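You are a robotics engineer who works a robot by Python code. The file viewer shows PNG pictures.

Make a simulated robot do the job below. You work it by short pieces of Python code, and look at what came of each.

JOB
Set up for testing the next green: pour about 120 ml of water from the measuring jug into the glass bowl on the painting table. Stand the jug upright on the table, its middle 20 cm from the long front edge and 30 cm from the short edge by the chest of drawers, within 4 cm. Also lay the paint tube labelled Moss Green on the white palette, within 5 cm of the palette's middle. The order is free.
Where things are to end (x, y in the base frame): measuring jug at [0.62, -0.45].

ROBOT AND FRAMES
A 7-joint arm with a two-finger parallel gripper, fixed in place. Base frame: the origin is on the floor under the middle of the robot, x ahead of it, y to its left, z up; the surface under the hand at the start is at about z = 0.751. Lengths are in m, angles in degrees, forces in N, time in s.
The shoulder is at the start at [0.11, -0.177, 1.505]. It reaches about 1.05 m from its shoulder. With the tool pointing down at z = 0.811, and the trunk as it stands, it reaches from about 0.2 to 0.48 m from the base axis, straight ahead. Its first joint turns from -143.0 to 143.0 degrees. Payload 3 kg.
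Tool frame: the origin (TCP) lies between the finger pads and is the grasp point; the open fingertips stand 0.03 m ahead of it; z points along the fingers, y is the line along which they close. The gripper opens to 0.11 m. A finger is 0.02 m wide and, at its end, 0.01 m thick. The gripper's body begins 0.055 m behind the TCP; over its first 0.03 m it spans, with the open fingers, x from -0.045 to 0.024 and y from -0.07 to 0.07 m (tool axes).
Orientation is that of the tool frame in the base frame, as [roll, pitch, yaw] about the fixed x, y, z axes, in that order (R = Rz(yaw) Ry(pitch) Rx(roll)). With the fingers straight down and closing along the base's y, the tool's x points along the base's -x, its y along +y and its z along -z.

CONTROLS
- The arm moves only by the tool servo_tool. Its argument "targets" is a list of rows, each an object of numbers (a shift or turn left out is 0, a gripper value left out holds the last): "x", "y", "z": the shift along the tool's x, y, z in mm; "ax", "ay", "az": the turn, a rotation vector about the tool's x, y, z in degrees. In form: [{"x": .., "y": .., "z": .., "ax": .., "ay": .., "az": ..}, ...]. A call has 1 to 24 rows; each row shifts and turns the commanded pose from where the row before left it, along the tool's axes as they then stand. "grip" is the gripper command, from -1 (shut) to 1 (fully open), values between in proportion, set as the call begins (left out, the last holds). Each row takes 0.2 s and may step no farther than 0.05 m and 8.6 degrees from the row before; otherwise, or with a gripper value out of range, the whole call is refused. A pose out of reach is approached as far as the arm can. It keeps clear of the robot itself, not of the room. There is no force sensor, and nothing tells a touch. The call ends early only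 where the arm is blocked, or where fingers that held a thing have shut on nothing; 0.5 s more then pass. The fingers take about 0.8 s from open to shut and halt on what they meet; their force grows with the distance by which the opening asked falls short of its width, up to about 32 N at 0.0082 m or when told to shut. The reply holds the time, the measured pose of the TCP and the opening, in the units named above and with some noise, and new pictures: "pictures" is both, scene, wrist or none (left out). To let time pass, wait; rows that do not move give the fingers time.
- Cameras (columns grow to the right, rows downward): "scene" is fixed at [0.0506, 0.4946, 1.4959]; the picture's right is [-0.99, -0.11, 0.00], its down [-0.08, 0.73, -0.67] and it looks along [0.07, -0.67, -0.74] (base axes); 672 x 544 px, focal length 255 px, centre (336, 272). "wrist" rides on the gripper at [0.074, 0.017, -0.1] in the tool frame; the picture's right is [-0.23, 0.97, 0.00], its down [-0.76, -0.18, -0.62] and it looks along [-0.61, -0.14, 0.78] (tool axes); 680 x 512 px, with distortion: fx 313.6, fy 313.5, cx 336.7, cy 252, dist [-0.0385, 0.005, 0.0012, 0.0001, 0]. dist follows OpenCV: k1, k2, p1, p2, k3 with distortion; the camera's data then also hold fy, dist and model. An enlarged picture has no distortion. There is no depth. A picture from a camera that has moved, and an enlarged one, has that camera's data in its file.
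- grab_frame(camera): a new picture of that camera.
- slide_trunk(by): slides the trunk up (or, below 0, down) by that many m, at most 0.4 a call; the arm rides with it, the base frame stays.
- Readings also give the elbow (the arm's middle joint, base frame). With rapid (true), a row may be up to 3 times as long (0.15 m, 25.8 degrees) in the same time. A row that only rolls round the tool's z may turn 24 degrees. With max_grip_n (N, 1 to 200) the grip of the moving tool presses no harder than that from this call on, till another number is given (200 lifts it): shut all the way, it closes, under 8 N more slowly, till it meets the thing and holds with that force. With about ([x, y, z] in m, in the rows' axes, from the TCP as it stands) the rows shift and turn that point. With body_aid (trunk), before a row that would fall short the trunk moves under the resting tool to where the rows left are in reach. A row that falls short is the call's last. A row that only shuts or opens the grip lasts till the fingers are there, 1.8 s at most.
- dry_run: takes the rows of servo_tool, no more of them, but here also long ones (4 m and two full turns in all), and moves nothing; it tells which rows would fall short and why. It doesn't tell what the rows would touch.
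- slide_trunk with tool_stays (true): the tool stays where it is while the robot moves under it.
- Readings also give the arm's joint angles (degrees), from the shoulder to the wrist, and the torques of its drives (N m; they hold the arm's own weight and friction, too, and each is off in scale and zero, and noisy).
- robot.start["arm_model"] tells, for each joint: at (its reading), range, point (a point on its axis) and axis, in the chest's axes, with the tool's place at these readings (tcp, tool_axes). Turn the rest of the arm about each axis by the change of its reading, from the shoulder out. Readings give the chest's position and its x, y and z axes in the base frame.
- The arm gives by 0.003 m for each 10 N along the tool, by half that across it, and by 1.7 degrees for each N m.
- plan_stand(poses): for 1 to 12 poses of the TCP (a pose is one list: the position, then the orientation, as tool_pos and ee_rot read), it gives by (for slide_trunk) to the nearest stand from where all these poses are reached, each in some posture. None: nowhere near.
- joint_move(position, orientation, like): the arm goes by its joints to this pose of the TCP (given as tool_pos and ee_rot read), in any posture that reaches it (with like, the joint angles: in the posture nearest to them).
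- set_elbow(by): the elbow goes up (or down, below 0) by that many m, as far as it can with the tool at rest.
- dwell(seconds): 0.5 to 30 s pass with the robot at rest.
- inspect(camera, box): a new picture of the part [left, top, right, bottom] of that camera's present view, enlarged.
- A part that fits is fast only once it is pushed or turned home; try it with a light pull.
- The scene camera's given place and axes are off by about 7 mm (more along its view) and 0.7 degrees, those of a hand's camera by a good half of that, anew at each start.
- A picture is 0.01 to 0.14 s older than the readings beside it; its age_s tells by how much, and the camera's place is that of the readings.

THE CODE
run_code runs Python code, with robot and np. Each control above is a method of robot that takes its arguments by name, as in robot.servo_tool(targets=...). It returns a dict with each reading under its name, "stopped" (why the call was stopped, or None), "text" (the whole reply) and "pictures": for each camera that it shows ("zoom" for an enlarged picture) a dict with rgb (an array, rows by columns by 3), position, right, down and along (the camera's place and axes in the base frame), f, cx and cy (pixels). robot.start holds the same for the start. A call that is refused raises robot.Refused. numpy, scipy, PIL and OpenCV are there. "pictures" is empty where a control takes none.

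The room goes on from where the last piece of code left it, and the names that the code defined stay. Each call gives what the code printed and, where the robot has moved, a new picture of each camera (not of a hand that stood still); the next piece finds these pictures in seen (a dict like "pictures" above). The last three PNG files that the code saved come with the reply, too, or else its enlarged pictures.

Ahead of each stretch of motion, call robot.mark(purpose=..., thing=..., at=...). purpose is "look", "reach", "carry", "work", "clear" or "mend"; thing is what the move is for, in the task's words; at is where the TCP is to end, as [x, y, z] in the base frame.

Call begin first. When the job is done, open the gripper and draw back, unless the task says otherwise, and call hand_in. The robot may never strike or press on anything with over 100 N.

Request:
begin()

```text
The code runs in /workdir/runs/start0.
time_s: 0.0
tool_pos: [0.614, -0.4497, 1.0303]
ee_rot: [-180.0, 0.0, -180.0]
finger_gap: 0.1102
joint angles: [-14.5, 14.9, 36.3, 14.3, 50.4, -39.4, -21.6]
joint torques: [0.41, 11.05, 7.08, 1.87, 0.1, -0.02, 0.06]
elbow: [0.4108, -0.3674, 1.2298]
trunk travel left (down, up): [-0.812, 0.078]
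chest position: [0.0026, -0.0034, 1.4202]
chest axes: [[1.0, -0.0002, -0.0018], [0.0002, 1.0, 0.0022], [0.0018, -0.0022, 1.0]]
at 0 s; pictures: scene, wrist
```

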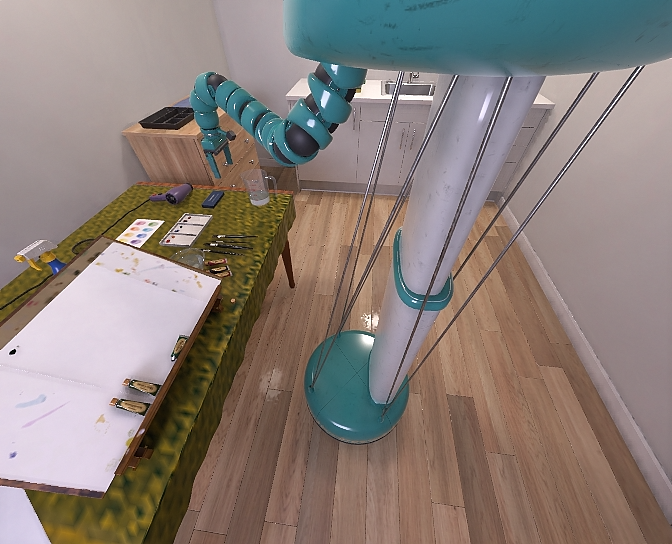

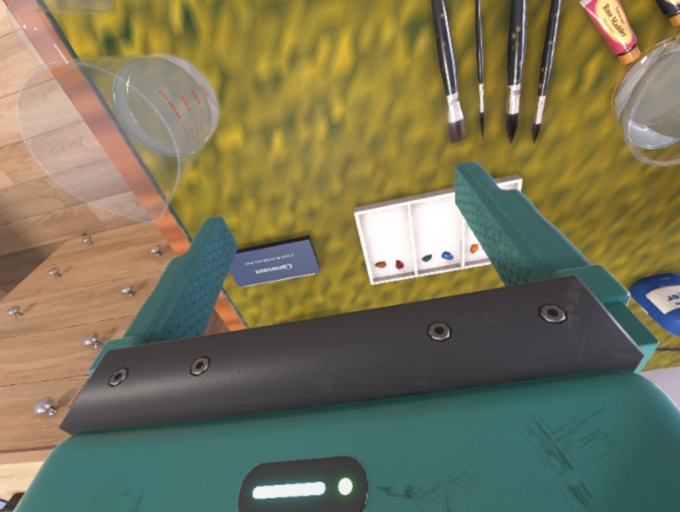

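```python
import json
print({k:(v if k not in('pictures',) else None) for k,v in robot.start.items()})
for k,p in robot.start['pictures'].items():
    print(k,{a:b for a,b in p.items() if a!='rgb'})
from PIL import Image
z1=robot.inspect(camera='scene',box=[150,160,300,290])
z2=robot.inspect(camera='scene',box=[160,220,250,295])
z3=robot.inspect(camera='scene',box=[90,320,210,430])
for i,z in enumerate([z1,z2,z3]):
    p=z['pictures']['zoom']; print({a:b for a,b in p.items() if a!='rgb'},p['rgb'].shape)
```

```text
{'stopped': None, 'text': 'time_s: 0.0\ntool_pos: [0.614, -0.4497, 1.0303]\nee_rot: [-180.0, 0.0, -180.0]\nfinger_gap: 0.1102\njoint angles: [-14.5, 14.9, 36.3, 14.3, 50.4, -39.4, -21.6]\njoint torques: [0.41, 11.05, 7.08, 1.87, 0.1, -0.02, 0.06]\nelbow: [0.4108, -0.3674, 1.2298]\ntrunk travel left (down, up): [-0.812, 0.078]\nchest position: [0.0026, -0.0034, 1.4202]\nchest axes: [[1.0, -0.0002, -0.0018], [0.0002, 1.0, 0.0022], [0.0018, -0.0022, 1.0]]', 'time_s': 0.0, 'tool_pos': [0.614, -0.4497, 1.0303], 'ee_rot': [-180.0, 0.0, -180.0], 'finger_gap': 0.1102, 'joint angles': [-14.5, 14.9, 36.3, 14.3, 50.4, -39.4, -21.6], 'joint torques': [0.41, 11.05, 7.08, 1.87, 0.1, -0.02, 0.06], 'elbow': [0.4108, -0.3674, 1.2298], 'trunk travel left (down, up)': [-0.812, 0.078], 'chest position': [0.0026, -0.0034, 1.4202], 'chest axes': [[1.0, -0.0002, -0.0018], [0.0002, 1.0, 0.0022], [0.0018, -0.0022, 1.0]], 'pictures': None, 'arm_model': {'at': [-14.51, 14.86, 36.31, 14.26, 50.42, -39.38, -21.64], 'range': [[-141.0, 141.0], [-24.0, 37.0], [-36.0, 36.0], [-17.0, 37.0], [-164.0, 164.0], [-39.0, 39.0], [-172.0, 172.0]], 'point': [[0.1074, -0.174, 0.0857], [0.1552, -0.1621, -0.1188], [0.2449, -0.1789, -0.2024], [0.4111, -0.3659, -0.1872], [0.4644, -0.387, -0.1563], [0.6108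, -0.4452, -0.1908], [0.6109, -0.4454, -0.2508]], 'axis': [[0.0018, -0.0022, -1.0], [0.7518, -2.9043, 0.0076], [-1.3765, -0.36, -1.4056], [-2.2994, -1.8225, 2.7187], [0.8183, -0.3235, 0.4752], [-1.1067, -2.7884, 0.007], [0.0029, -0.0037, -1.0]], 'slides': [False, False, False, False, False, False, False], 'tcp': [0.6113, -0.4459, -0.3858], 'tool_axes': [[-1.0, 0.0001, -0.0029], [0.0001, 1.0, -0.0037], [0.0029, -0.0037, -1.0]]}}
scene {'position': array([0.0506, 0.4946, 1.4959]), 'right': array([-0.9943, -0.1065,  0.    ]), 'down': array([-0.0787,  0.7341, -0.6744]), 'along': array([ 0.0718, -0.6706, -0.7383]), 'f': 255.4, 'cx': 336.0, 'cy': 272.0, 'age_s': 0.051}
wrist {'position': array([ 0.5397, -0.4338,  1.1293]), 'right': array([0.2268, 0.974 , 0.0016]), 'down': array([ 0.7616, -0.1784,  0.6229]), 'along': array([ 0.607 , -0.1401, -0.7823]), 'f': 313.6, 'cx': 336.7, 'cy': 252.0, 'fy': 313.5, 'dist': array([-0.0385,  0.005 ,  0.0012,  0.0001,  0.    ]), 'model': 'radial', 'age_s': 0.033}
{'position': array([0.0506, 0.4946, 1.4959]), 'right': array([-0.9943, -0.1065,  0.    ]), 'down': array([-0.0787,  0.7341, -0.6744]), 'along': array([ 0.0718, -0.6706, -0.7383]), 'f': 1068.7, 'cx': 800.5, 'cy': 468.7, 'age_s': 0.051} (544, 672, 3)
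{'position': array([0.0506, 0.4946, 1.4959]), 'right': array([-0.9943, -0.1065,  0.    ]), 'down': array([-0.0787,  0.7341, -0.6744]), 'along': array([ 0.0718, -0.6706, -0.7383]), 'f': 1852.5, 'cx': 1286.2, 'cy': 377.2, 'age_s': 0.051} (544, 672, 3)
{'position': array([0.0506, 0.4946, 1.4959]), 'right': array([-0.9943, -0.1065,  0.    ]), 'down': array([-0.0787,  0.7341, -0.6744]), 'along': array([ 0.0718, -0.6706, -0.7383]), 'f': 1263.0, 'cx': 1255.9, 'cy': -237.4, 'age_s': 0.051} (544, 672, 3)
at 0 s; pictures: 002_zoom.png, 003_zoom.png, 004_zoom.png
```

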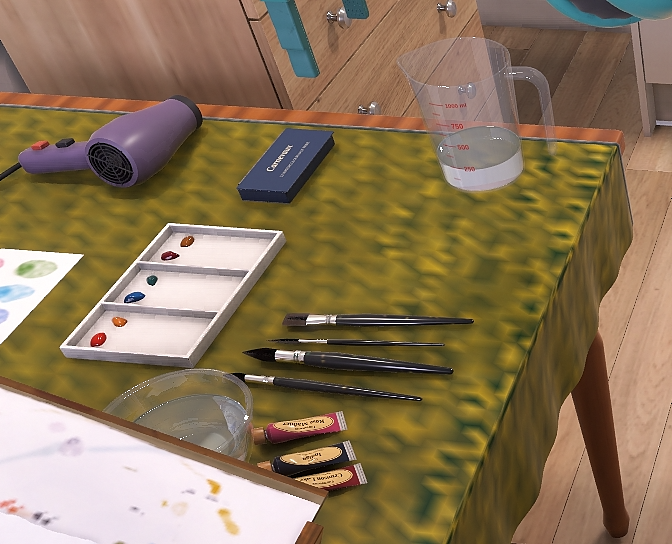

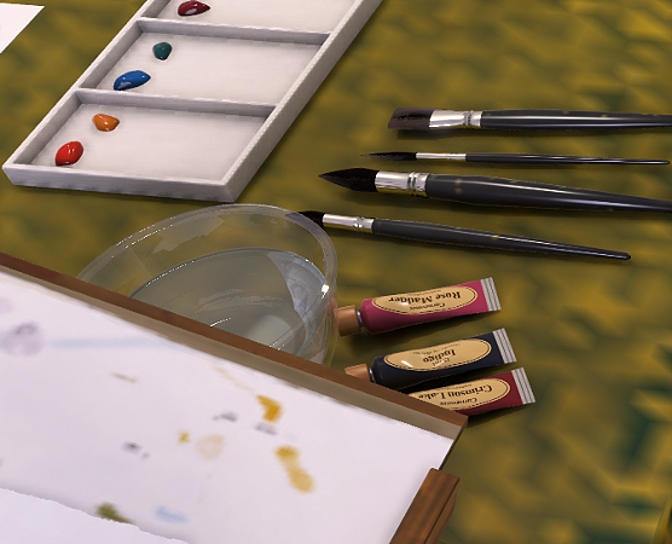

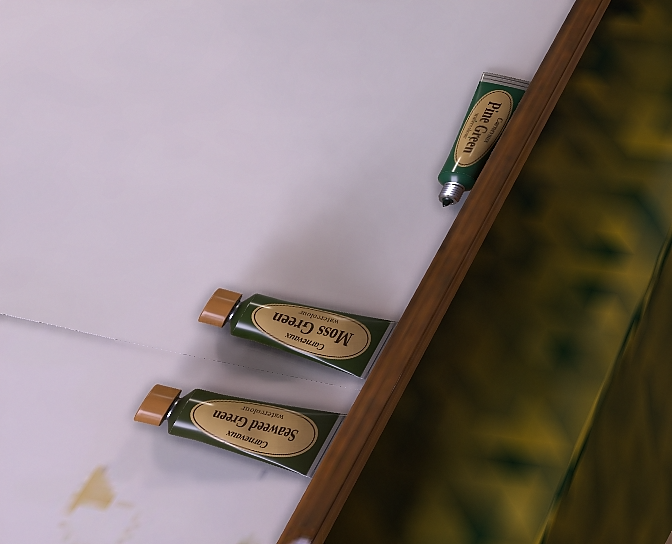

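```python
import cv2
S0=robot.start['pictures']['scene']; W0=robot.start['pictures']['wrist']
def ray(p,u,v):
    if 'dist' in p and p['dist'] is not None:
        K=np.array([[p['f'],0,p['cx']],[0,p.get('fy',p['f']),p['cy']],[0,0,1]])
        x,y=cv2.undistortPoints(np.array([[[u,v]]],float),K,np.array(p['dist'],float))[0,0]
    else:
        x=(u-p['cx'])/p['f']; y=(v-p['cy'])/p['f']
    d=x*np.array(p['right'])+y*np.array(p['down'])+np.array(p['along'])
    return np.array(p['position']),d/np.linalg.norm(d)
def onz(p,u,v,z):
    o,d=ray(p,u,v); return o+d*(z-o[2])/d[2]
def proj(p,P):
    P=np.atleast_2d(P).astype(float)-np.array(p['position'])
    c=np.stack([P@p['right'],P@p['down'],P@p['along']],1)
    if 'dist' in p and p['dist'] is not None:
        K=np.array([[p['f'],0,p['cx']],[0,p.get('fy',p['f']),p['cy']],[0,0,1]])
        return cv2.projectPoints(c,np.zeros(3),np.zeros(3),K,np.array(p['dist'],float))[0][:,0]
    return np.stack([c[:,0]/c[:,2]*p['f']+p['cx'],c[:,1]/c[:,2]*p['f']+p['cy']],1)
def tri(obs):
    A=np.zeros((3,3));b=np.zeros(3)
    rs=[ray(*o) for o in obs]
    for o,d in rs:
        M=np.eye(3)-np.outer(d,d);A+=M;b+=M@o
    P=np.linalg.solve(A,b)
    return P,[round(float(np.linalg.norm(np.cross(P-o,d))),4) for o,d in rs]
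def zoom(cam,box,name=None):
    p=robot.inspect(camera=cam,box=box)['pictures']['zoom']
    if name: Image.fromarray(p['rgb']).save(name)
    return p
ZJ=zoom('scene',[232,162,287,212],'zj.png')
ZJW=zoom('wrist',[0,0,260,240],'zjw.png')
ZB=zoom('wrist',[520,0,680,190],'zb.png')
```

```text
at 0 s; pictures: zj.png, zjw.png, zb.png
```

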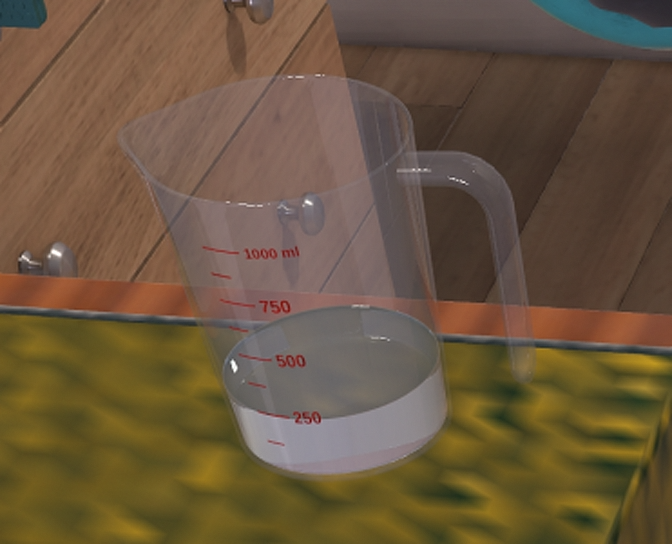

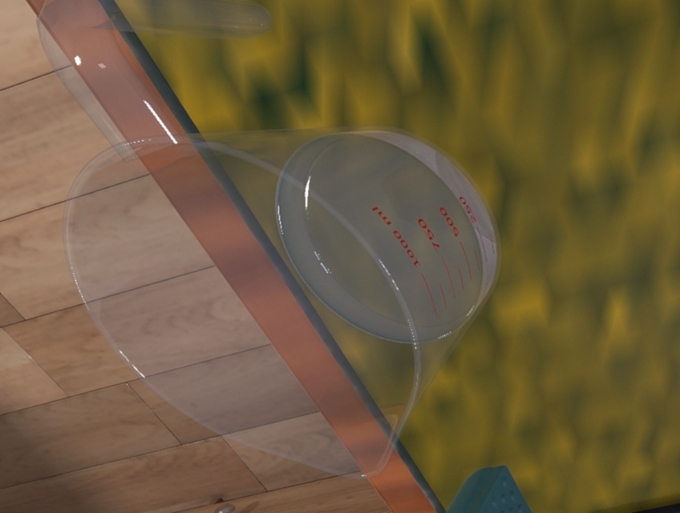

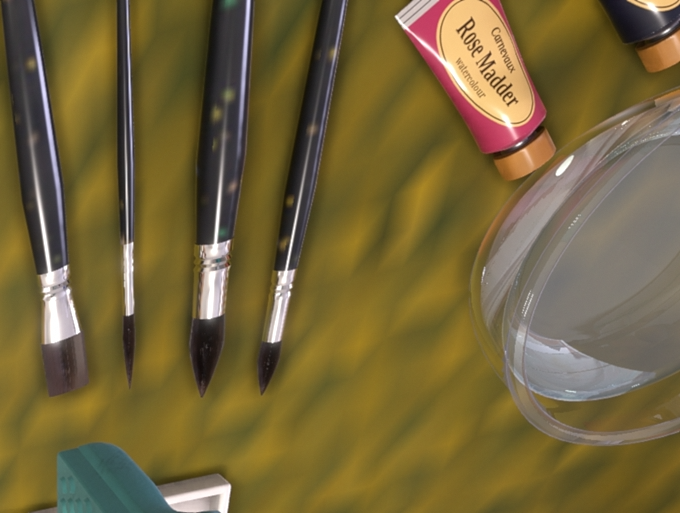

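```python
ZP=zoom('scene',[155,205,220,255],'zp.png')
ZPW=zoom('wrist',[340,150,540,300],'zpw.png')
ZB2=zoom('scene',[168,228,258,292],'zb2.png')
```

```text
at 0 s; pictures: zp.png, zpw.png, zb2.png
```

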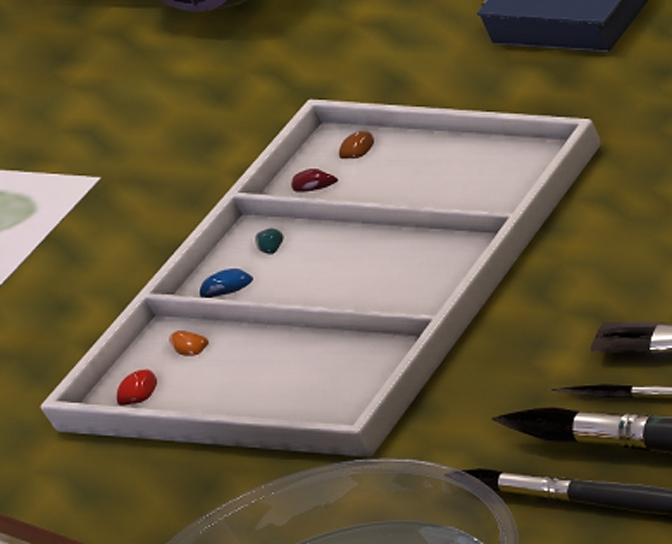

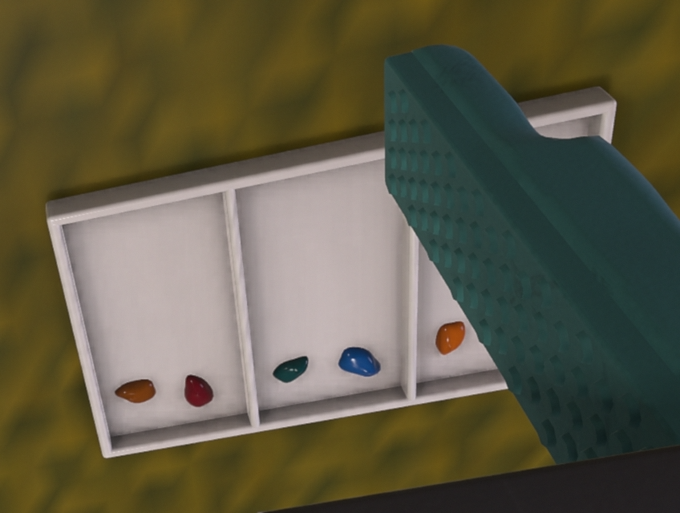

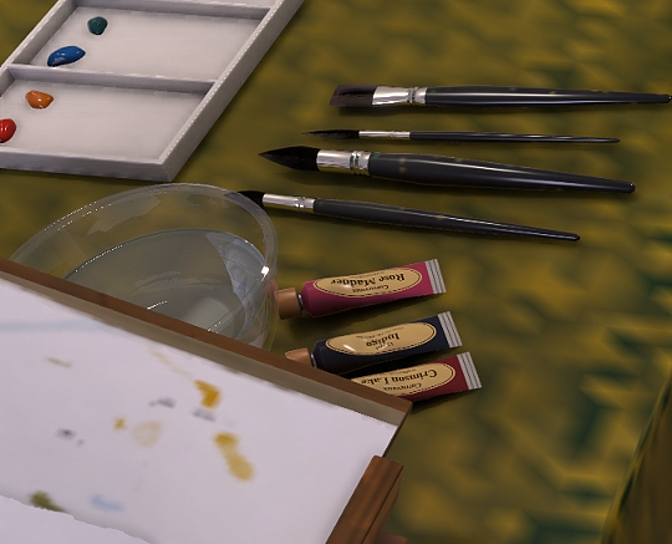

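```python
np.set_printoptions(precision=4,suppress=True)
pairs={
'brown':((ZP,356,145),(ZPW,136,391)),
'dred':((ZP,314,181),(ZPW,198,391)),
'green':((ZP,269,240),(ZPW,291,369)),
'blue':((ZP,226,282),(ZPW,359,362)),
'orange':((ZP,188,343),(ZPW,451,337)),
'pal_far_x+':((ZP,309,100),(ZPW,104,457)),
'pal_far_x-':((ZP,591,120),(ZPW,47,217)),
'pal_near_x-':((ZP,363,432),(ZPW,616,101)),
'brush3tip':((ZB2,258,154),(ZB,201,398)),
'brush2tip':((ZB2,303,132),(ZB,130,390)),
'jug spout':((ZJ,119,134),(ZJW,377,474)),
'jug 1000 left':((ZJ,202,247),(ZJW,438,319)),
'jug 1000 r':((ZJ,239,253),(ZJW,421,272)),
'jug 500 r':((ZJ,271,360),(ZJW,460,239)),
'jug 250 txt':((ZJ,307,418),(ZJW,468,210)),
'jug 500 txt':((ZJ,291,362),(ZJW,450,222)),
'jug 750 txt':((ZJ,275,307),(ZJW,429,233)),
'rose crimp':((ZB2,437,259),(ZB,395,15)),
}
for k,v in pairs.items(): print(k,*tri(v))
for n,(u,v) in {'tblcorner':(294,191),'far x+':(138,182),'near1':(288,200),'fr':(240,330),'fr2':(150,530)}.items(): print(n,onz(S0,u,v,0.751))
```

```text
brown [ 0.855  -0.4387  0.7711] [0.001, 0.001]
dred [ 0.8616 -0.4114  0.7705] [0.0012, 0.0012]
green [ 0.8603 -0.3693  0.769 ] [0.0006, 0.0006]
blue [ 0.8638 -0.3394  0.7686] [0.0003, 0.0003]
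orange [ 0.8595 -0.2996  0.7675] [0.0003, 0.0003]
pal_far_x+ [ 0.8843 -0.4587  0.7798] [0.0009, 0.0009]
pal_far_x- [ 0.7505 -0.4601  0.778 ] [0.0023, 0.0023]
pal_near_x- [ 0.7534 -0.2479  0.7732] [0.0015, 0.0015]
brush3tip [ 0.7075 -0.2649  0.7695] [0.0011, 0.0011]
brush2tip [ 0.6985 -0.2945  0.7618] [0.0023, 0.0023]
jug spout [ 0.6366 -0.6107  0.9123] [0.0061, 0.0061]
jug 1000 left [ 0.5923 -0.5704  0.8826] [0.0058, 0.0058]
jug 1000 r [ 0.5752 -0.5684  0.8814] [0.0058, 0.0058]
jug 500 r [ 0.5753 -0.5724  0.8275] [0.0056, 0.0056]
jug 250 txt [ 0.5682 -0.5771  0.7952] [0.0061, 0.0061]
jug 500 txt [ 0.5678 -0.5746  0.8253] [0.0062, 0.0062]
jug 750 txt [ 0.5668 -0.5718  0.8542] [0.0058, 0.0058]
rose crimp [ 0.5818 -0.2057  0.756 ] [0.0016, 0.0016]
tblcorner [ 0.4203 -0.7638  0.751 ]
far x+ [ 1.3456 -0.7652  0.751 ]
near1 [ 0.4322 -0.6707  0.751 ]
fr [0.408 0.107 0.751]
fr2 [0.4265 0.5725 0.751 ]
at 0 s; pictures: none, as the robot has not moved
```

```python
ZE1=zoom('scene',[60,220,240,365],'ze1.png')
ZE2=zoom('scene',[0,360,200,520],'ze2.png')
ZG=zoom('scene',[185,120,260,185],'zg.png')
```

```text
at 0 s; pictures: ze1.png, ze2.png, zg.png
```

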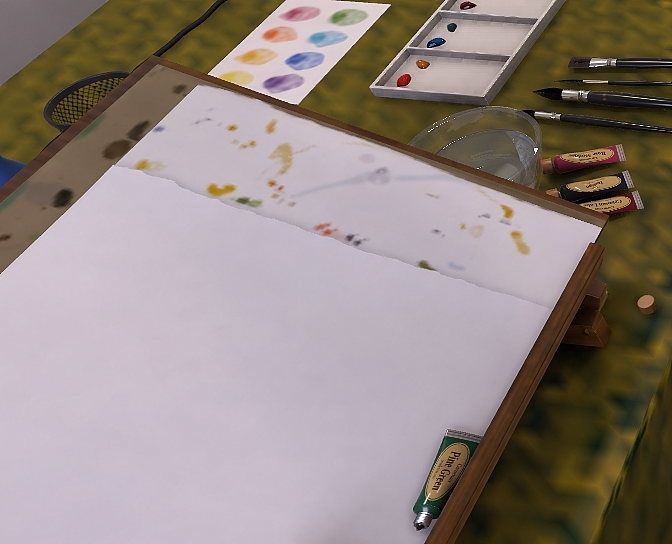

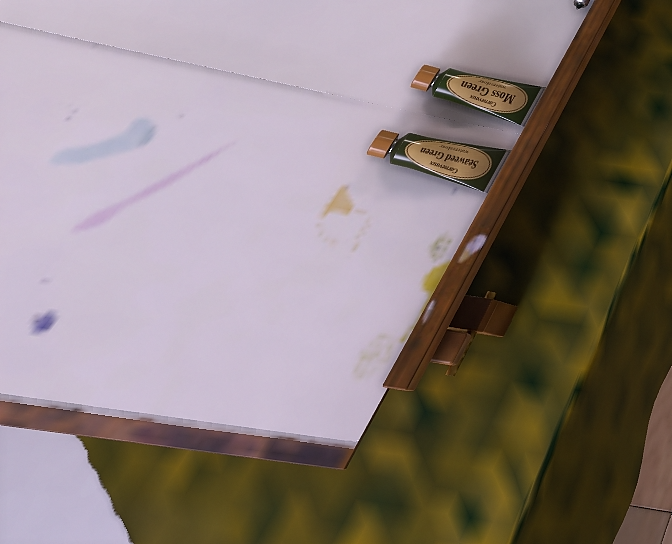

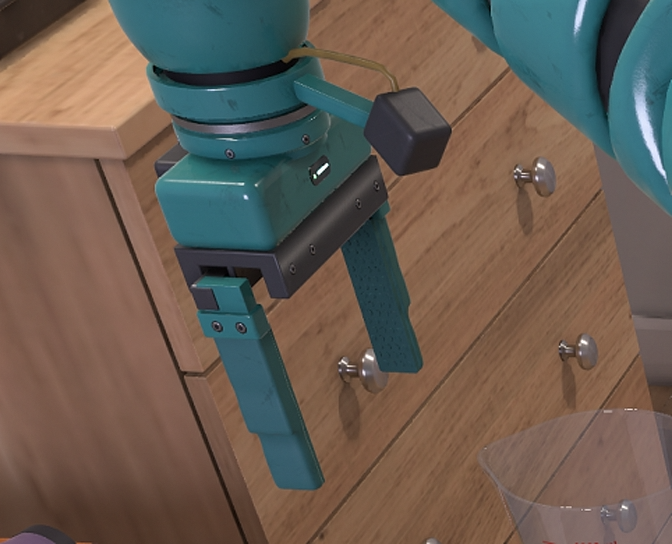

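```python
from scipy.spatial.transform import Rotation as Rot
from scipy.optimize import least_squares
def pose(r): return np.array(r['tool_pos']),Rot.from_euler('xyz',r['ee_rot'],degrees=True).as_matrix()
p0,R0=pose(robot.start)
for q in [[-.01,-.055,.03],[.01,-.055,.03],[-.01,.065,.03],[.01,.065,.03],[.01,.055,.03],[-.01,.055,.03],[.074,.017,-.1]]:
    P=p0+R0@np.array(q); print(q,proj(ZG,P),proj(W0,P),proj(ZPW,P))
# board edges -> directions
def plane_n(p,a,b):
    n=np.cross(ray(p,*a)[1],ray(p,*b)[1]); return n/np.linalg.norm(n)
def plane_n2(pa,a,pb,b):
    n=np.cross(ray(pa,*a)[1],ray(pb,*b)[1]); return n/np.linalg.norm(n)
n1=plane_n(ZE1,(154,56),(609,216)); n2=plane_n(ZE2,(0,425),(346,468))
d=np.cross(n1,n2); d/=np.linalg.norm(d); print('slope dir',d,np.degrees(np.arcsin(d[2])))
n3=plane_n2(ZE1,(609,216),ZE2,(346,468)); n4=plane_n(ZE1,(154,56),(0,189))
e=np.cross(n3,n4); e/=np.linalg.norm(e); print('long dir',e)
for z in [.78,.80,.82,.84]:
    print(z,onz(ZE1,609,216,z),onz(ZE2,346,468,z),onz(ZE2,533,104,z))
print('foot',onz(ZE1,606,347,.751),onz(ZE2,503,337,.77),'cap',onz(ZE1,647,305,.756))
print('rose',onz(ZB2,441,276,.756),onz(ZB2,277,305,.762))
ZW1=zoom('wrist',[60,200,260,400],'zw1.png')
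ZW2=zoom('wrist',[400,150,660,380],'zw2.png')
```

```text
[-0.01, -0.055, 0.03] [[365.8076 390.1563]] [[240.0127 245.2843]] [[-334.3638  326.8193]]
[0.01, -0.055, 0.03] [[404.0901 392.1063]] [[222.981  213.1038]] [[-392.1585  218.8398]]
[-0.01, 0.065, 0.03] [[264.1174 507.8572]] [[479.4956 198.809 ]] [[468.9428 170.2143]]
[0.01, 0.065, 0.03] [[305.3485 510.1347]] [[481.5276 158.684 ]] [[477.1331  34.3051]]
[0.01, 0.055, 0.03] [[314.1827 499.5749]] [[457.9108 163.4928]] [[396.3899  51.4454]]
[-0.01, 0.055, 0.03] [[273.2146 497.3277]] [[457.7779 202.9558]] [[394.9639 184.6365]]
[0.074, 0.017, -0.1] [[391.5327 182.1123]] [[-102.8417    0.8029]] [[-1591.1086  -557.7784]]
slope dir [ 0.9046 -0.002   0.4264] 25.236193517796703
long dir [ 0.0025 -0.9999 -0.0102]
0.78 [ 0.5352 -0.0834  0.78  ] [0.5379 0.536  0.78  ] [0.5457 0.3191 0.78  ]
0.8 [ 0.5216 -0.0672  0.8   ] [0.5243 0.5348 0.8   ] [0.5318 0.324  0.8   ]
0.82 [ 0.5081 -0.0511  0.82  ] [0.5106 0.5336 0.82  ] [0.518  0.3289 0.82  ]
0.84 [ 0.4946 -0.0349  0.84  ] [0.497  0.5325 0.84  ] [0.5042 0.3338 0.84  ]
foot [0.4928 0.0483 0.751 ] [0.4859 0.4626 0.77  ] cap [0.4702 0.0017 0.756 ]
rose [ 0.5725 -0.1932  0.756 ] [ 0.6471 -0.1571  0.762 ]
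at 0 s; pictures: zw1.png, zw2.png
```

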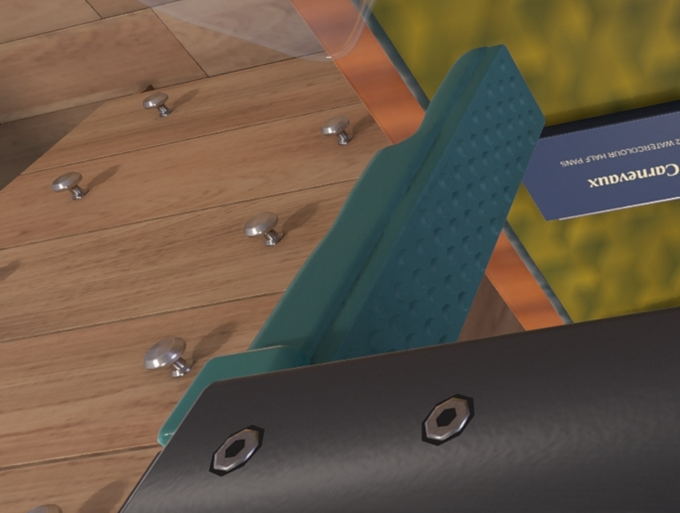

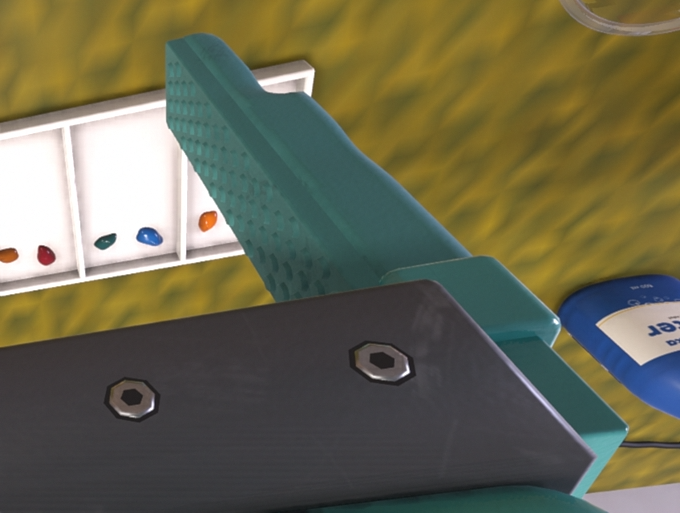

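```python
def is_scene(p): return np.linalg.norm(np.array(p['position'])-S0['position'])<1e-3
CAL=np.zeros(12)
def cal(p,c=None):
    c=CAL if c is None else c
    c=c[:6] if is_scene(p) else c[6:]
    M=np.stack([p['right'],p['down'],p['along']],1)
    q={k:v for k,v in p.items()}
    M2=M@Rot.from_rotvec(c[3:]).as_matrix()
    q['position']=np.array(p['position'])+M@c[:3]; q['right'],q['down'],q['along']=M2.T
    return q
known=[(ZG,378,371,p0+R0@[-.01,-.055,.03]),(ZG,421,373,p0+R0@[.01,-.055,.03]),(ZG,277,488,p0+R0@[-.01,.065,.03]),(ZG,317,491,p0+R0@[.01,.065,.03]),
 (ZPW,386,58,p0+R0@[.01,.055,.03]),(ZPW,385,189,p0+R0@[-.01,.055,.03]),(ZW1,503,44,p0+R0@[.01,-.055,.03]),(ZW1,546,122,p0+R0@[-.01,-.055,.03])]
zpri={'brush2tip':(.755,.003),'brush3tip':(.759,.003),'rose crimp':(.755,.004),'green':(.759,.003),'brown':(.759,.003),'orange':(.759,.003)}
def bundle(pairs,known,zpri,verbose=True):
    names=list(pairs)
    X0=np.concatenate([tri([(cal(o[0]),o[1],o[2]) for o in pairs[n]])[0] for n in names])
    def sig(p): return max(1.5,0.0015*p['f']) if 'dist' not in p else 1.0
    def res(x):
        c=x[:12];X=x[12:].reshape(-1,3);r=[c[:3]/[.005,.005,.01],c[3:6]/np.radians(.5),c[6:9]/[.003,.003,.005],c[9:]/np.radians(.3)]
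        cache={}
        def cc(p):
            if id(p) not in cache: cache[id(p)]=cal(p,c)
            return cache[id(p)]
        for n,P in zip(names,X):
            for p,u,v in pairs[n]: r.append((proj(cc(p),P)[0]-[u,v])/sig(p))
            if n in zpri: r.append([(P[2]-zpri[n][0])/zpri[n][1]])
        for p,u,v,P in known:
            r.append((proj(cc(p),P)[0]-[u,v])/(sig(p)*(1 if is_scene(p) else 3)))
        return np.concatenate(r)
    s=least_squares(res,np.concatenate([CAL,X0]),loss='soft_l1',x_scale=.01)
    if verbose: print('cost',s.cost,len(s.fun),'cal',s.x[:3],np.degrees(s.x[3:6]),s.x[6:9],np.degrees(s.x[9:12]))
    return s.x[:12],dict(zip(names,s.x[12:].reshape(-1,3)))
CAL,PT=bundle(pairs,known,zpri)
for k,v in pairs.items(): print(k,*tri([(cal(o[0]),o[1],o[2]) for o in v]))
for n,(u,v) in {'tblcorner':(294,191),'far x+':(138,182)}.items(): print(n,onz(cal(S0),u,v,0.751))
```

```text
cost 3.9309505213833473 106 cal [-0.0004  0.0006  0.0087] [-0.1874 -0.3898 -0.3325] [ 0.0011 -0.0007 -0.0008] [ 0.0547 -0.0404  0.1951]
brown [ 0.8667 -0.4378  0.7584] [0.0002, 0.0002]
dred [ 0.8726 -0.4096  0.7587] [0.0003, 0.0003]
green [ 0.8701 -0.3662  0.7584] [0.0002, 0.0002]
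blue [ 0.8729 -0.3357  0.7587] [0.0002, 0.0002]
orange [ 0.8676 -0.2951  0.7586] [0.0001, 0.0001]
pal_far_x+ [ 0.8977 -0.4589  0.7663] [0.0, 0.0]
pal_far_x- [ 0.7597 -0.4592  0.7658] [0.0003, 0.0003]
pal_near_x- [ 0.7584 -0.2424  0.7662] [0.0006, 0.0006]
brush3tip [ 0.712  -0.2594  0.7627] [0.0003, 0.0003]
brush2tip [ 0.7032 -0.2894  0.7545] [0.0005, 0.0005]
jug spout [ 0.6471 -0.6191  0.8975] [0.0007, 0.0007]
jug 1000 left [ 0.598  -0.5712  0.8731] [0.0002, 0.0002]
jug 1000 r [ 0.58   -0.5679  0.8732] [0.0, 0.0]
jug 500 r [ 0.5799 -0.5711  0.8197] [0.0002, 0.0002]
jug 250 txt [ 0.5726 -0.5751  0.788 ] [0.0002, 0.0002]
jug 500 txt [ 0.5722 -0.573   0.8179] [0.0003, 0.0003]
jug 750 txt [ 0.5712 -0.5704  0.8468] [0.0001, 0.0001]
rose crimp [ 0.584  -0.1997  0.7516] [0.0005, 0.0005]
tblcorner [ 0.4275 -0.7453  0.751 ]
far x+ [ 1.3406 -0.7397  0.751 ]
at 0 s; pictures: none, as the robot has not moved
```

```python
ZJ2=zoom('scene',[232,162,287,212])
ZJW2=zoom('wrist',[100,45,230,165])
ZJW3=zoom('wrist',[0,0,130,100])
def enh(p,name,s=1.5,clip=3):
    im=cv2.resize(p['rgb'],None,fx=s,fy=s,interpolation=cv2.INTER_CUBIC)
    lab=cv2.cvtColor(im,cv2.COLOR_RGB2LAB); lab[...,0]=cv2.createCLAHE(clip,(4,4)).apply(lab[...,0]); im=cv2.cvtColor(lab,cv2.COLOR_LAB2RGB)
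    Image.fromarray(im).save(name); return im
enh(ZJ2,'a.png',2);enh(ZJW2,'b.png',2);enh(ZJW3,'c.png',1)
```

```text
at 0 s; pictures: a.png, b.png, c.png
```

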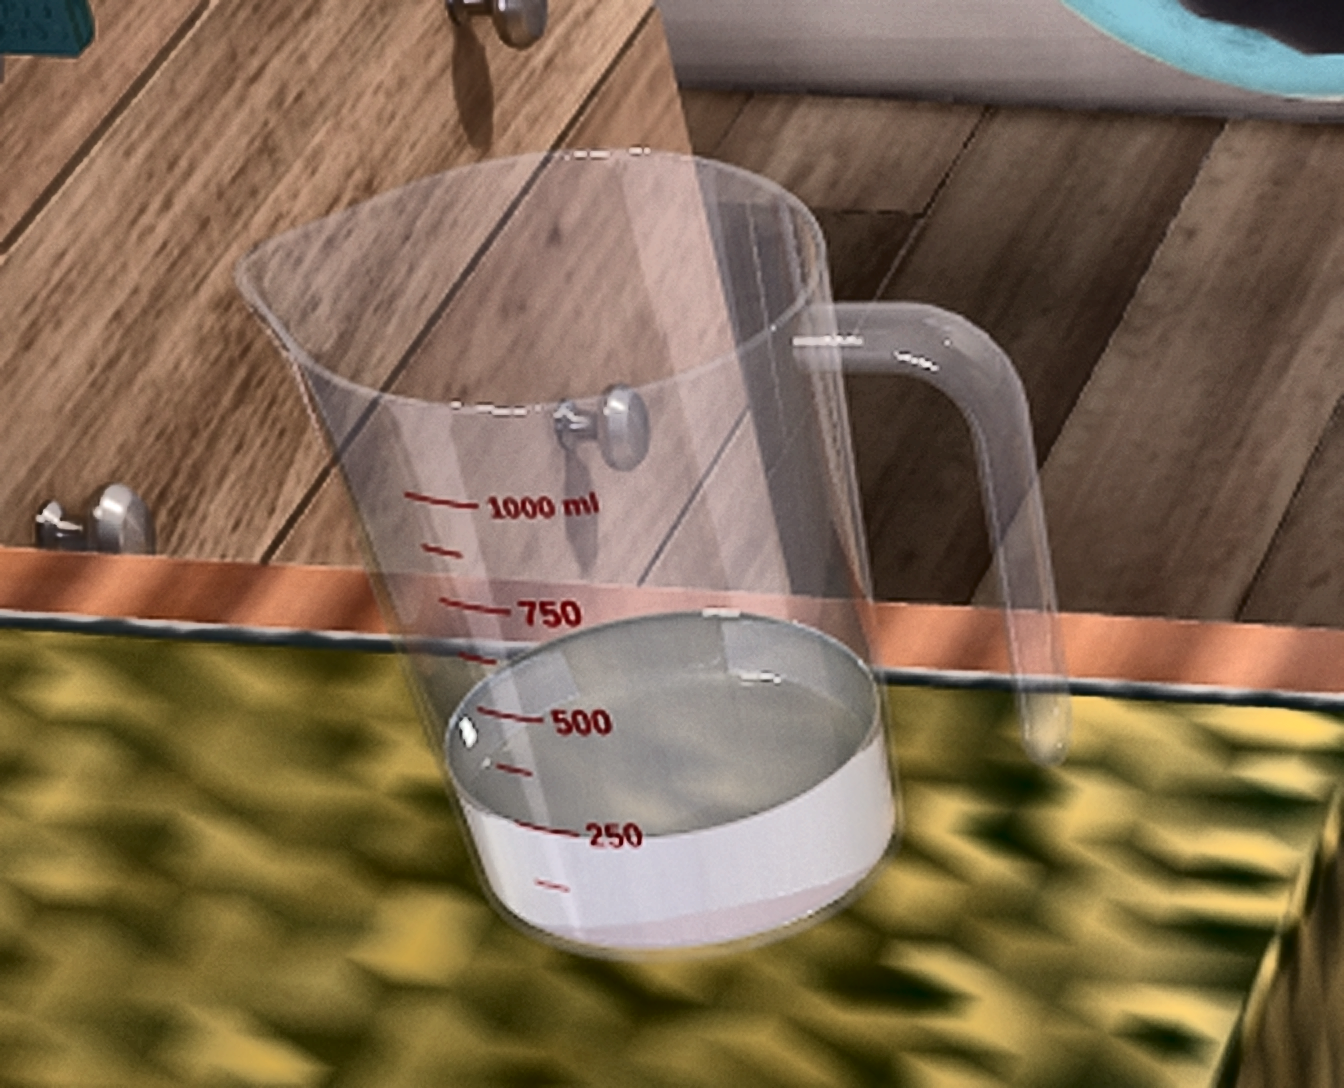

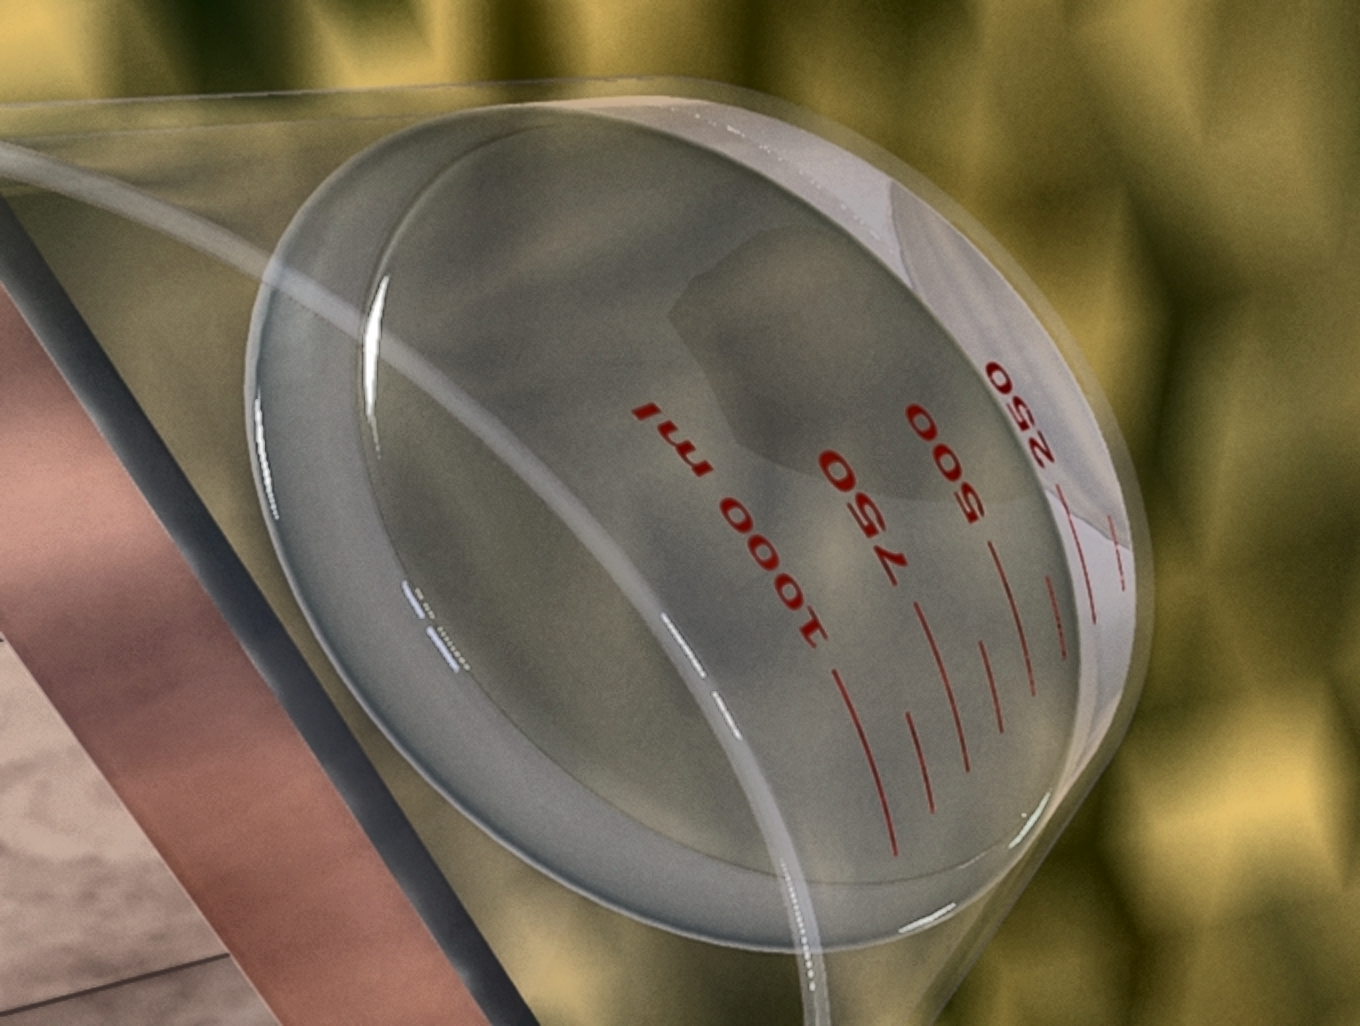

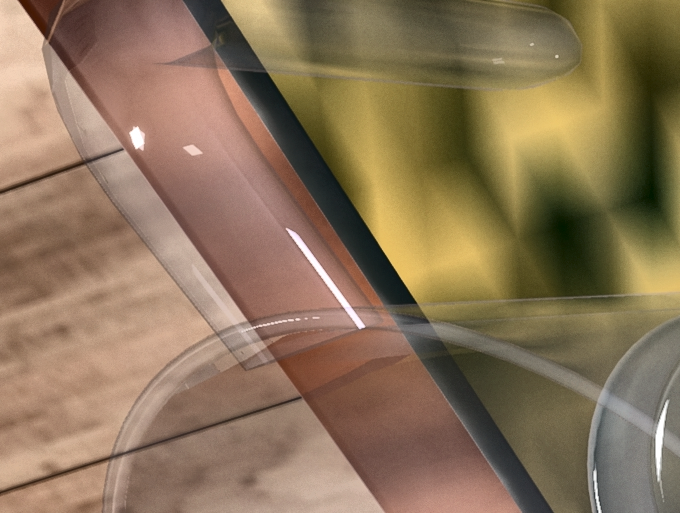

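```python
def fitcircle(obs,x0,fixz=None):
    def res(x):
        z=x[2] if fixz is None else fixz
        r=[]
        for p,pts in obs:
            q=cal(p)
            for u,v in pts:
                P=onz(q,u,v,z); r.append(np.hypot(P[0]-x[0],P[1]-x[1])-x[3])
        return np.array(r)
    s=least_squares(res,x0); return s.x,np.abs(s.fun).max()
h=lambda L:[((a+.5)/2-.5,(b+.5)/2-.5) for a,b in L]
water=[(ZJ2,h([(446,750),(470,805),(540,830),(660,836),(780,810),(850,770),(880,715),(850,650),(720,611),(600,627),(500,672)])),
       (ZJW2,h([(246,380),(290,222),(400,128),(540,104),(700,143),(850,235),(1000,400),(1080,650),(1040,825),(940,918),(810,952),(600,905),(400,755),(290,580)]))]
print('water',fitcircle(water,[.57,-.62,.79,.05]))
rim=[(ZJ2,h([(450,180),(600,153),(700,158),(790,198),(823,258),(785,320),(700,368),(500,409),(400,398)])),
     (ZJW,[(66,225),(80,175),(130,143),(180,140),(260,162),(340,217),(390,277),(415,335),(85,300),(130,365)])]
print('rim',fitcircle(rim,[.57,-.62,.9,.06]))
base=[(ZJW2,h([(362,380),(385,250),(450,160),(400,570),(500,720),(650,835),(850,884)])),(ZJW2,h([(800,128),(950,225),(1060,350),(1130,540)])),(ZJ2,h([(520,915),(600,944),(700,944),(800,915),(870,868)]))]
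print('base in',fitcircle(base,[.57,-.62,.755,.05]))
base=[(ZJW2,h([(790,100),(950,197),(1080,345),(1150,540)])),(ZJ2,h([(520,928),(600,957),(700,958),(800,928),(880,873)]))]
print('base out',fitcircle(base,[.57,-.62,.755,.05],.753))
marks={'1000a':((406,494),(896,855)),'1000b':((478,507),(835,670)),'875a':((422,548),(933,812)),'875b':((461,555),(909,713)),'750a':((440,600),(968,771)),'750b':((511,612),(917,603)),
'500a':((478,710),(1033,696)),'500b':((543,721),(990,542)),'375a':((497,767),(1064,659)),'375b':((533,774),(1048,576)),'250a':((517,824),(1095,623)),'250b':((580,835),(1060,485)),'125a':((536,882),(1124,590)),'125b':((570,889),(1111,516))}
MK={}
for k,(a,b) in marks.items():
    P,e=tri([(cal(ZJ2),*h([a])[0]),(cal(ZJW2),*h([b])[0])]); MK[k]=P; print(k,P,e)
print('handle tip',tri([(cal(ZJ2),525,381),(cal(ZJW3),580,50)]))
```

```text
water (array([ 0.5787, -0.628 ,  0.7848,  0.0501]), np.float64(0.0015516403010966892))
rim (array([ 0.5774, -0.6261,  0.8961,  0.058 ]), np.float64(0.0019072159825648805))
base in (array([ 0.5803, -0.6301,  0.7559,  0.0506]), np.float64(0.001421816325259992))
base out (array([ 0.5784, -0.6259,  0.755 ,  0.0482]), np.float64(0.0011369954725540046))
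1000a [ 0.598  -0.5717  0.8729] [0.0002, 0.0002]
1000b [ 0.5804 -0.5681  0.873 ] [0.0001, 0.0001]
875a [ 0.598  -0.5726  0.8597] [0.0, 0.0]
875b [ 0.588  -0.5696  0.8603] [0.0001, 0.0001]
750a [ 0.5976 -0.5733  0.8468] [0.0001, 0.0001]
750b [ 0.5804 -0.5699  0.8469] [0.0003, 0.0003]
500a [ 0.5973 -0.5758  0.8182] [0.0002, 0.0002]
500b [ 0.5806 -0.572   0.8189] [0.0001, 0.0001]
375a [ 0.597  -0.5768  0.8032] [0.0002, 0.0002]
375b [ 0.5876 -0.5739  0.8038] [0.0003, 0.0003]
250a [ 0.5965 -0.5776  0.788 ] [0.0003, 0.0003]
250b [ 0.5805 -0.5741  0.7884] [0.0004, 0.0004]
125a [ 0.5963 -0.5786  0.7722] [0.0003, 0.0003]
125b [ 0.5873 -0.576   0.7726] [0.0005, 0.0005]
handle tip (array([ 0.4864, -0.625 ,  0.7816]), [0.0017, 0.0017])
at 0 s; pictures: none, as the robot has not moved
```

```python
AM=robot.start['arm_model']
def fk(q,chest,axes=None):
    R=np.eye(3);t=np.zeros(3);pts=[]
    for i in range(7):
        a=np.array(AM['axis'][i]);p=np.array(AM['point'][i])
        pts.append(R@p+t)
        Ri=Rot.from_rotvec(a*np.radians(q[i]-AM['at'][i])).as_matrix()
        t=R@(p-Ri@p)+t;R=R@Ri
    C=np.array(robot.start['chest axes']).T
    P=chest+C@(R@np.array(AM['tcp'])+t); RR=C@R@np.array(AM['tool_axes']).T
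    return P,RR,[chest+C@p for p in pts]
print(fk(robot.start['joint angles'],np.array(robot.start['chest position'])))
def Rtool(yaw,down,roll=0):
    # fingers point along heading yaw, 'down' degrees below horizontal; roll 0: camera underneath / toward robot
    Rb=np.array([[0,0,1],[0,1,0],[-1,0,0]],float)
    return Rot.from_euler('z',yaw,degrees=True).as_matrix()@Rot.from_euler('y',down,degrees=True).as_matrix()@Rb@Rot.from_euler('z',roll,degrees=True).as_matrix()
def eul(R): return list(map(float,Rot.from_matrix(R).as_euler('xyz',degrees=True)))
print(Rtool(0,90))
def P6(p,R): return [float(a) for a in p]+eul(R)
# handle profile in plane y=-0.627
def ony(p,u,v,y):
    o,d=ray(p,u,v); return o+d*(y-o[1])/d[1]
for u,v in h([(830,303),(920,305),(985,340),(1025,400),(1050,560),(1070,720),(1048,765),(1022,730),(995,570),(970,430),(930,378),(840,372),(236,266),(300,370),(345,480)]): print(u,v,ony(cal(ZJ2),u,v,-.626))
bowl=[(ZB2,[(165,183),(90,204),(40,236),(10,258),(230,189),(267,215),(277,250),(268,285)]),(ZB,[(503,340),(515,400),(560,437),(620,445),(680,432),(520,270),(570,200),(630,142)])]
print('bowl rim',fitcircle(bowl,[.7,-.15,.81,.07]))
bw=[(ZB2,[(180,229),(120,241),(70,272),(230,233),(264,262)]),(ZB,[(560,398),(610,399),(680,375),(520,372)])]
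print('bowl water',fitcircle(bw,[.7,-.15,.78,.07]))
poses={'tube':P6([.555,.325,.85],Rtool(0,65)),'pal':P6([.81,-.35,.79],Rtool(0,90))}
for k,v in poses.items(): print(k,robot.plan_stand(poses=[v])['text'])
print(robot.plan_stand(poses=list(poses.values()))['text'])
```

```text
(array([ 0.6138, -0.4483,  1.0334]), array([[-1.    , -0.0008,  0.0033],
       [-0.0008,  1.    , -0.0022],
       [-0.0033, -0.0022, -1.    ]]), [array([ 0.1101, -0.1776,  1.5053]), array([ 0.1576, -0.1653,  1.3008]), array([ 0.2473, -0.1819,  1.2171]), array([ 0.4134, -0.3689,  1.2318]), array([ 0.4667, -0.39  ,  1.2628]), array([ 0.6133, -0.4479,  1.2284]), array([ 0.6134, -0.448 ,  1.1684])])
[[-1.  0.  0.]
 [ 0.  1.  0.]
 [-0.  0. -1.]]
414.75 151.25 [ 0.5152 -0.626   0.8938]
459.75 152.25 [ 0.4947 -0.626   0.8945]
492.25 169.75 [ 0.4814 -0.626   0.8871]
512.25 199.75 [ 0.4749 -0.626   0.8734]
524.75 279.75 [ 0.4761 -0.626   0.8346]
534.75 359.75 [ 0.4785 -0.626   0.7939]
523.75 382.25 [ 0.4859 -0.626   0.7816]
510.75 364.75 [ 0.4906 -0.626   0.7904]
497.25 284.75 [ 0.4895 -0.626   0.8313]
484.75 214.75 [ 0.4889 -0.626   0.8655]
464.75 188.75 [ 0.4958 -0.626   0.8774]
419.75 185.75 [ 0.5163 -0.626   0.8776]
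117.75 132.75 [ 0.6504 -0.626   0.8945]
149.75 184.75 [ 0.6425 -0.626   0.8705]
172.25 239.75 [ 0.6393 -0.626   0.8441]
bowl rim (array([ 0.6792, -0.1096,  0.8184,  0.0675]), np.float64(0.0030417780879342243))
bowl water (array([ 0.6789, -0.1067,  0.8009,  0.0551]), np.float64(0.000989810828335158))
tube by: -0.2
pal by: None
by: None
at 0 s; pictures: scene, wrist
```

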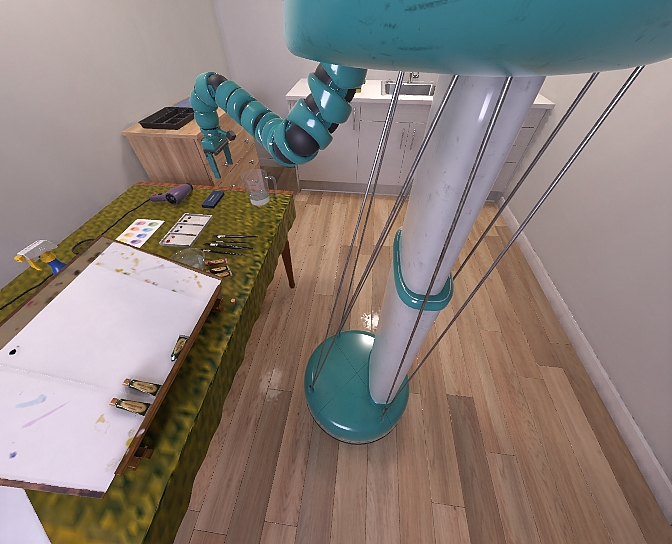

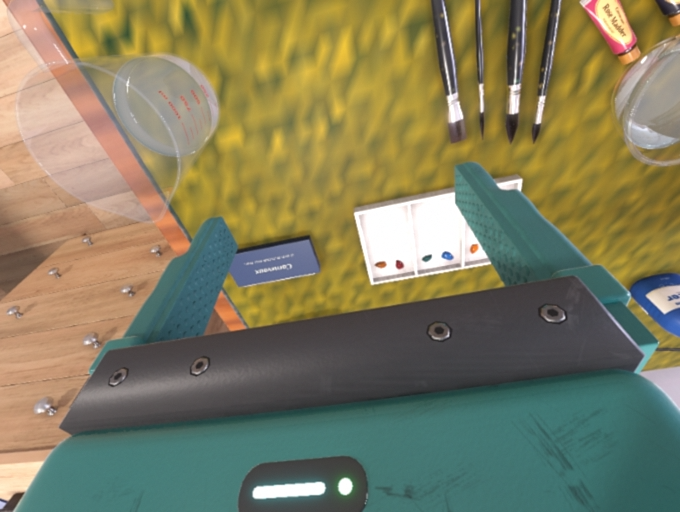

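```python
CH0=np.array(robot.start['chest position']); RNG=np.array(AM['range']); SC=np.array([np.linalg.norm(a) for a in AM['axis']])
def ik(P,R,dz,q0=None,w=0.002):
    q0=np.clip(np.array(robot.start['joint angles'] if q0 is None else q0,float),RNG[:,0]+.1,RNG[:,1]-.1)
    ch=CH0+[0,0,dz]
    def res(q):
        p,r,_=fk(q,ch)
        return np.concatenate([(p-P),0.2*Rot.from_matrix(r@R.T).as_rotvec(),w*np.radians(q-q0)*SC])
    s=least_squares(res,q0,bounds=(RNG[:,0],RNG[:,1]),max_nfev=60)
    return s.x,np.linalg.norm(s.fun[:6]),fk(s.x,ch)[2]
for dn in [80,75,70,65,60,55]:
    print(dn,robot.plan_stand(poses=[P6([.805,-.35,.785],Rtool(0,dn))])['text'],robot.plan_stand(poses=[P6([.55,.325,.85],Rtool(0,dn-25))])['text'],
      [round(ik(np.array([.805,-.35,.785]),Rtool(0,dn),dz)[1],3) for dz in (-.1,-.15,-.2,-.25,-.3,-.35,-.4)])
```

```text
80 by: -0.5 by: -0.2 [np.float64(0.072), np.float64(0.058), np.float64(0.049), np.float64(0.042), np.float64(0.039), np.float64(0.038), np.float64(0.041)]
75 by: -0.4 by: -0.2 [np.float64(0.062), np.float64(0.048), np.float64(0.038), np.float64(0.031), np.float64(0.027), np.float64(0.027), np.float64(0.029)]
70 by: -0.4 by: -0.2 [np.float64(0.053), np.float64(0.039), np.float64(0.028), np.float64(0.02), np.float64(0.016), np.float64(0.016), np.float64(0.018)]
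65 by: -0.3 by: -0.2 [np.float64(0.045), np.float64(0.03), np.float64(0.018), np.float64(0.01), np.float64(0.006), np.float64(0.005), np.float64(0.007)]
60 by: -0.3 by: -0.2 [np.float64(0.038), np.float64(0.021), np.float64(0.009), np.float64(0.001), np.float64(0.0), np.float64(0.0), np.float64(0.0)]
55 by: -0.3 by: -0.2 [np.float64(0.031), np.float64(0.013), np.float64(0.001), np.float64(0.0), np.float64(0.0), np.float64(0.0), np.float64(0.0)]
at 0 s; pictures: scene, wrist
```

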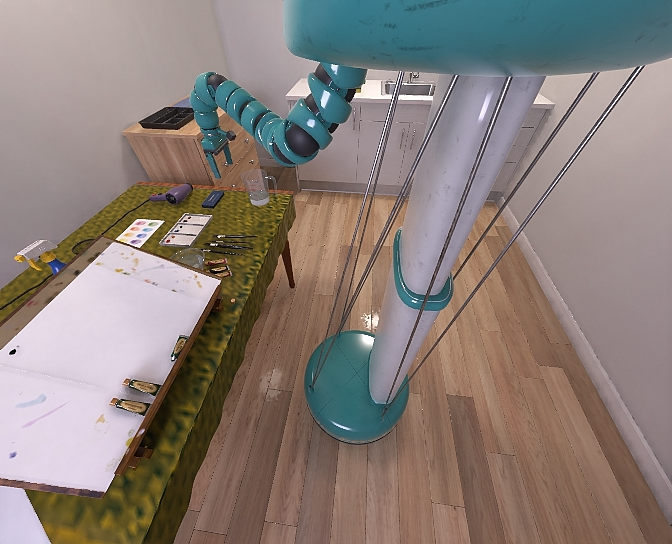

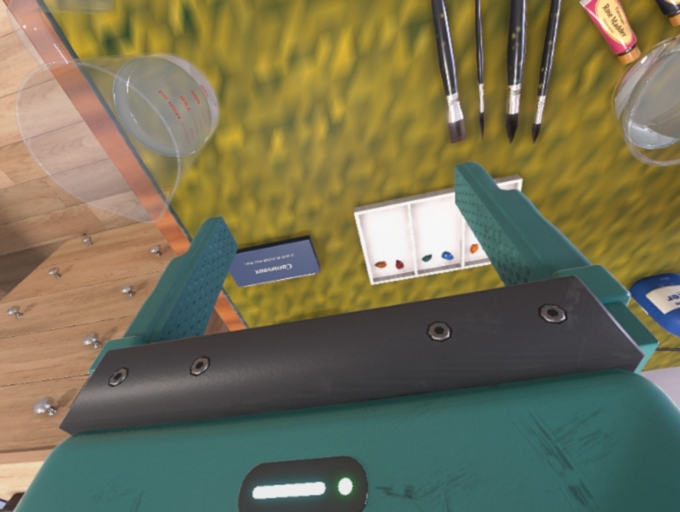

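```python
def row(pa,Ra,pb,Rb):
    d=Ra.T@(np.array(pb)-pa)*1000; a=Rot.from_matrix(Ra.T@Rb).as_rotvec(degrees=True)
    return dict(x=float(d[0]),y=float(d[1]),z=float(d[2]),ax=float(a[0]),ay=float(a[1]),az=float(a[2]))
r=robot.dry_run(targets=[row(p0,R0,[.5,.325,.98],Rtool(0,45))]); print({k:v for k,v in r.items() if k!='pictures'})
r=robot.dry_run(targets=[row(p0,R0,[.795,-.35,.785],Rtool(0,60))]); print(r['text'])
def ps(L): return robot.plan_stand(poses=[P6(*x) for x in L])['by']
for dn in [65,60,55,50,45]:
    print(dn,ps([([.79,-.35,.785],Rtool(0,dn))]),ps([([.78,-.35,.785],Rtool(0,dn))]))
for dn in [0,15,30,45,60]:
  for roll in [0,180]:
    print('jug',dn,roll,ps([([.48,-.627,.86],Rtool(0,dn,roll))]))
```

```text
{'stopped': None, 'text': 'every row is in reach', 'every row is in reach': ''}
would fall short: row 1 (row 1: the arm can't take that pose from this posture; short by 0.018 m and 2.0 degrees; the last pose is in reach with the trunk moved by -0.05 m; with body_aid the robot looks for a place from which the rows are in reach)
65 -0.3 -0.3
60 -0.3 -0.3
55 -0.3 -0.2
50 -0.2 -0.2
45 -0.2 -0.2
code12:7: UserWarning: Gimbal lock detected. Setting third angle to zero since it is not possible to uniquely determine all angles.
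  def ps(L): return robot.plan_stand(poses=[P6(*x) for x in L])['by']
jug 0 0 -0.2
jug 0 180 -0.2
jug 15 0 -0.1
jug 15 180 -0.1
jug 30 0 -0.1
jug 30 180 -0.1
jug 45 0 -0.1
jug 45 180 -0.1
jug 60 0 -0.1
jug 60 180 -0.1
at 0 s; pictures: scene, wrist
```

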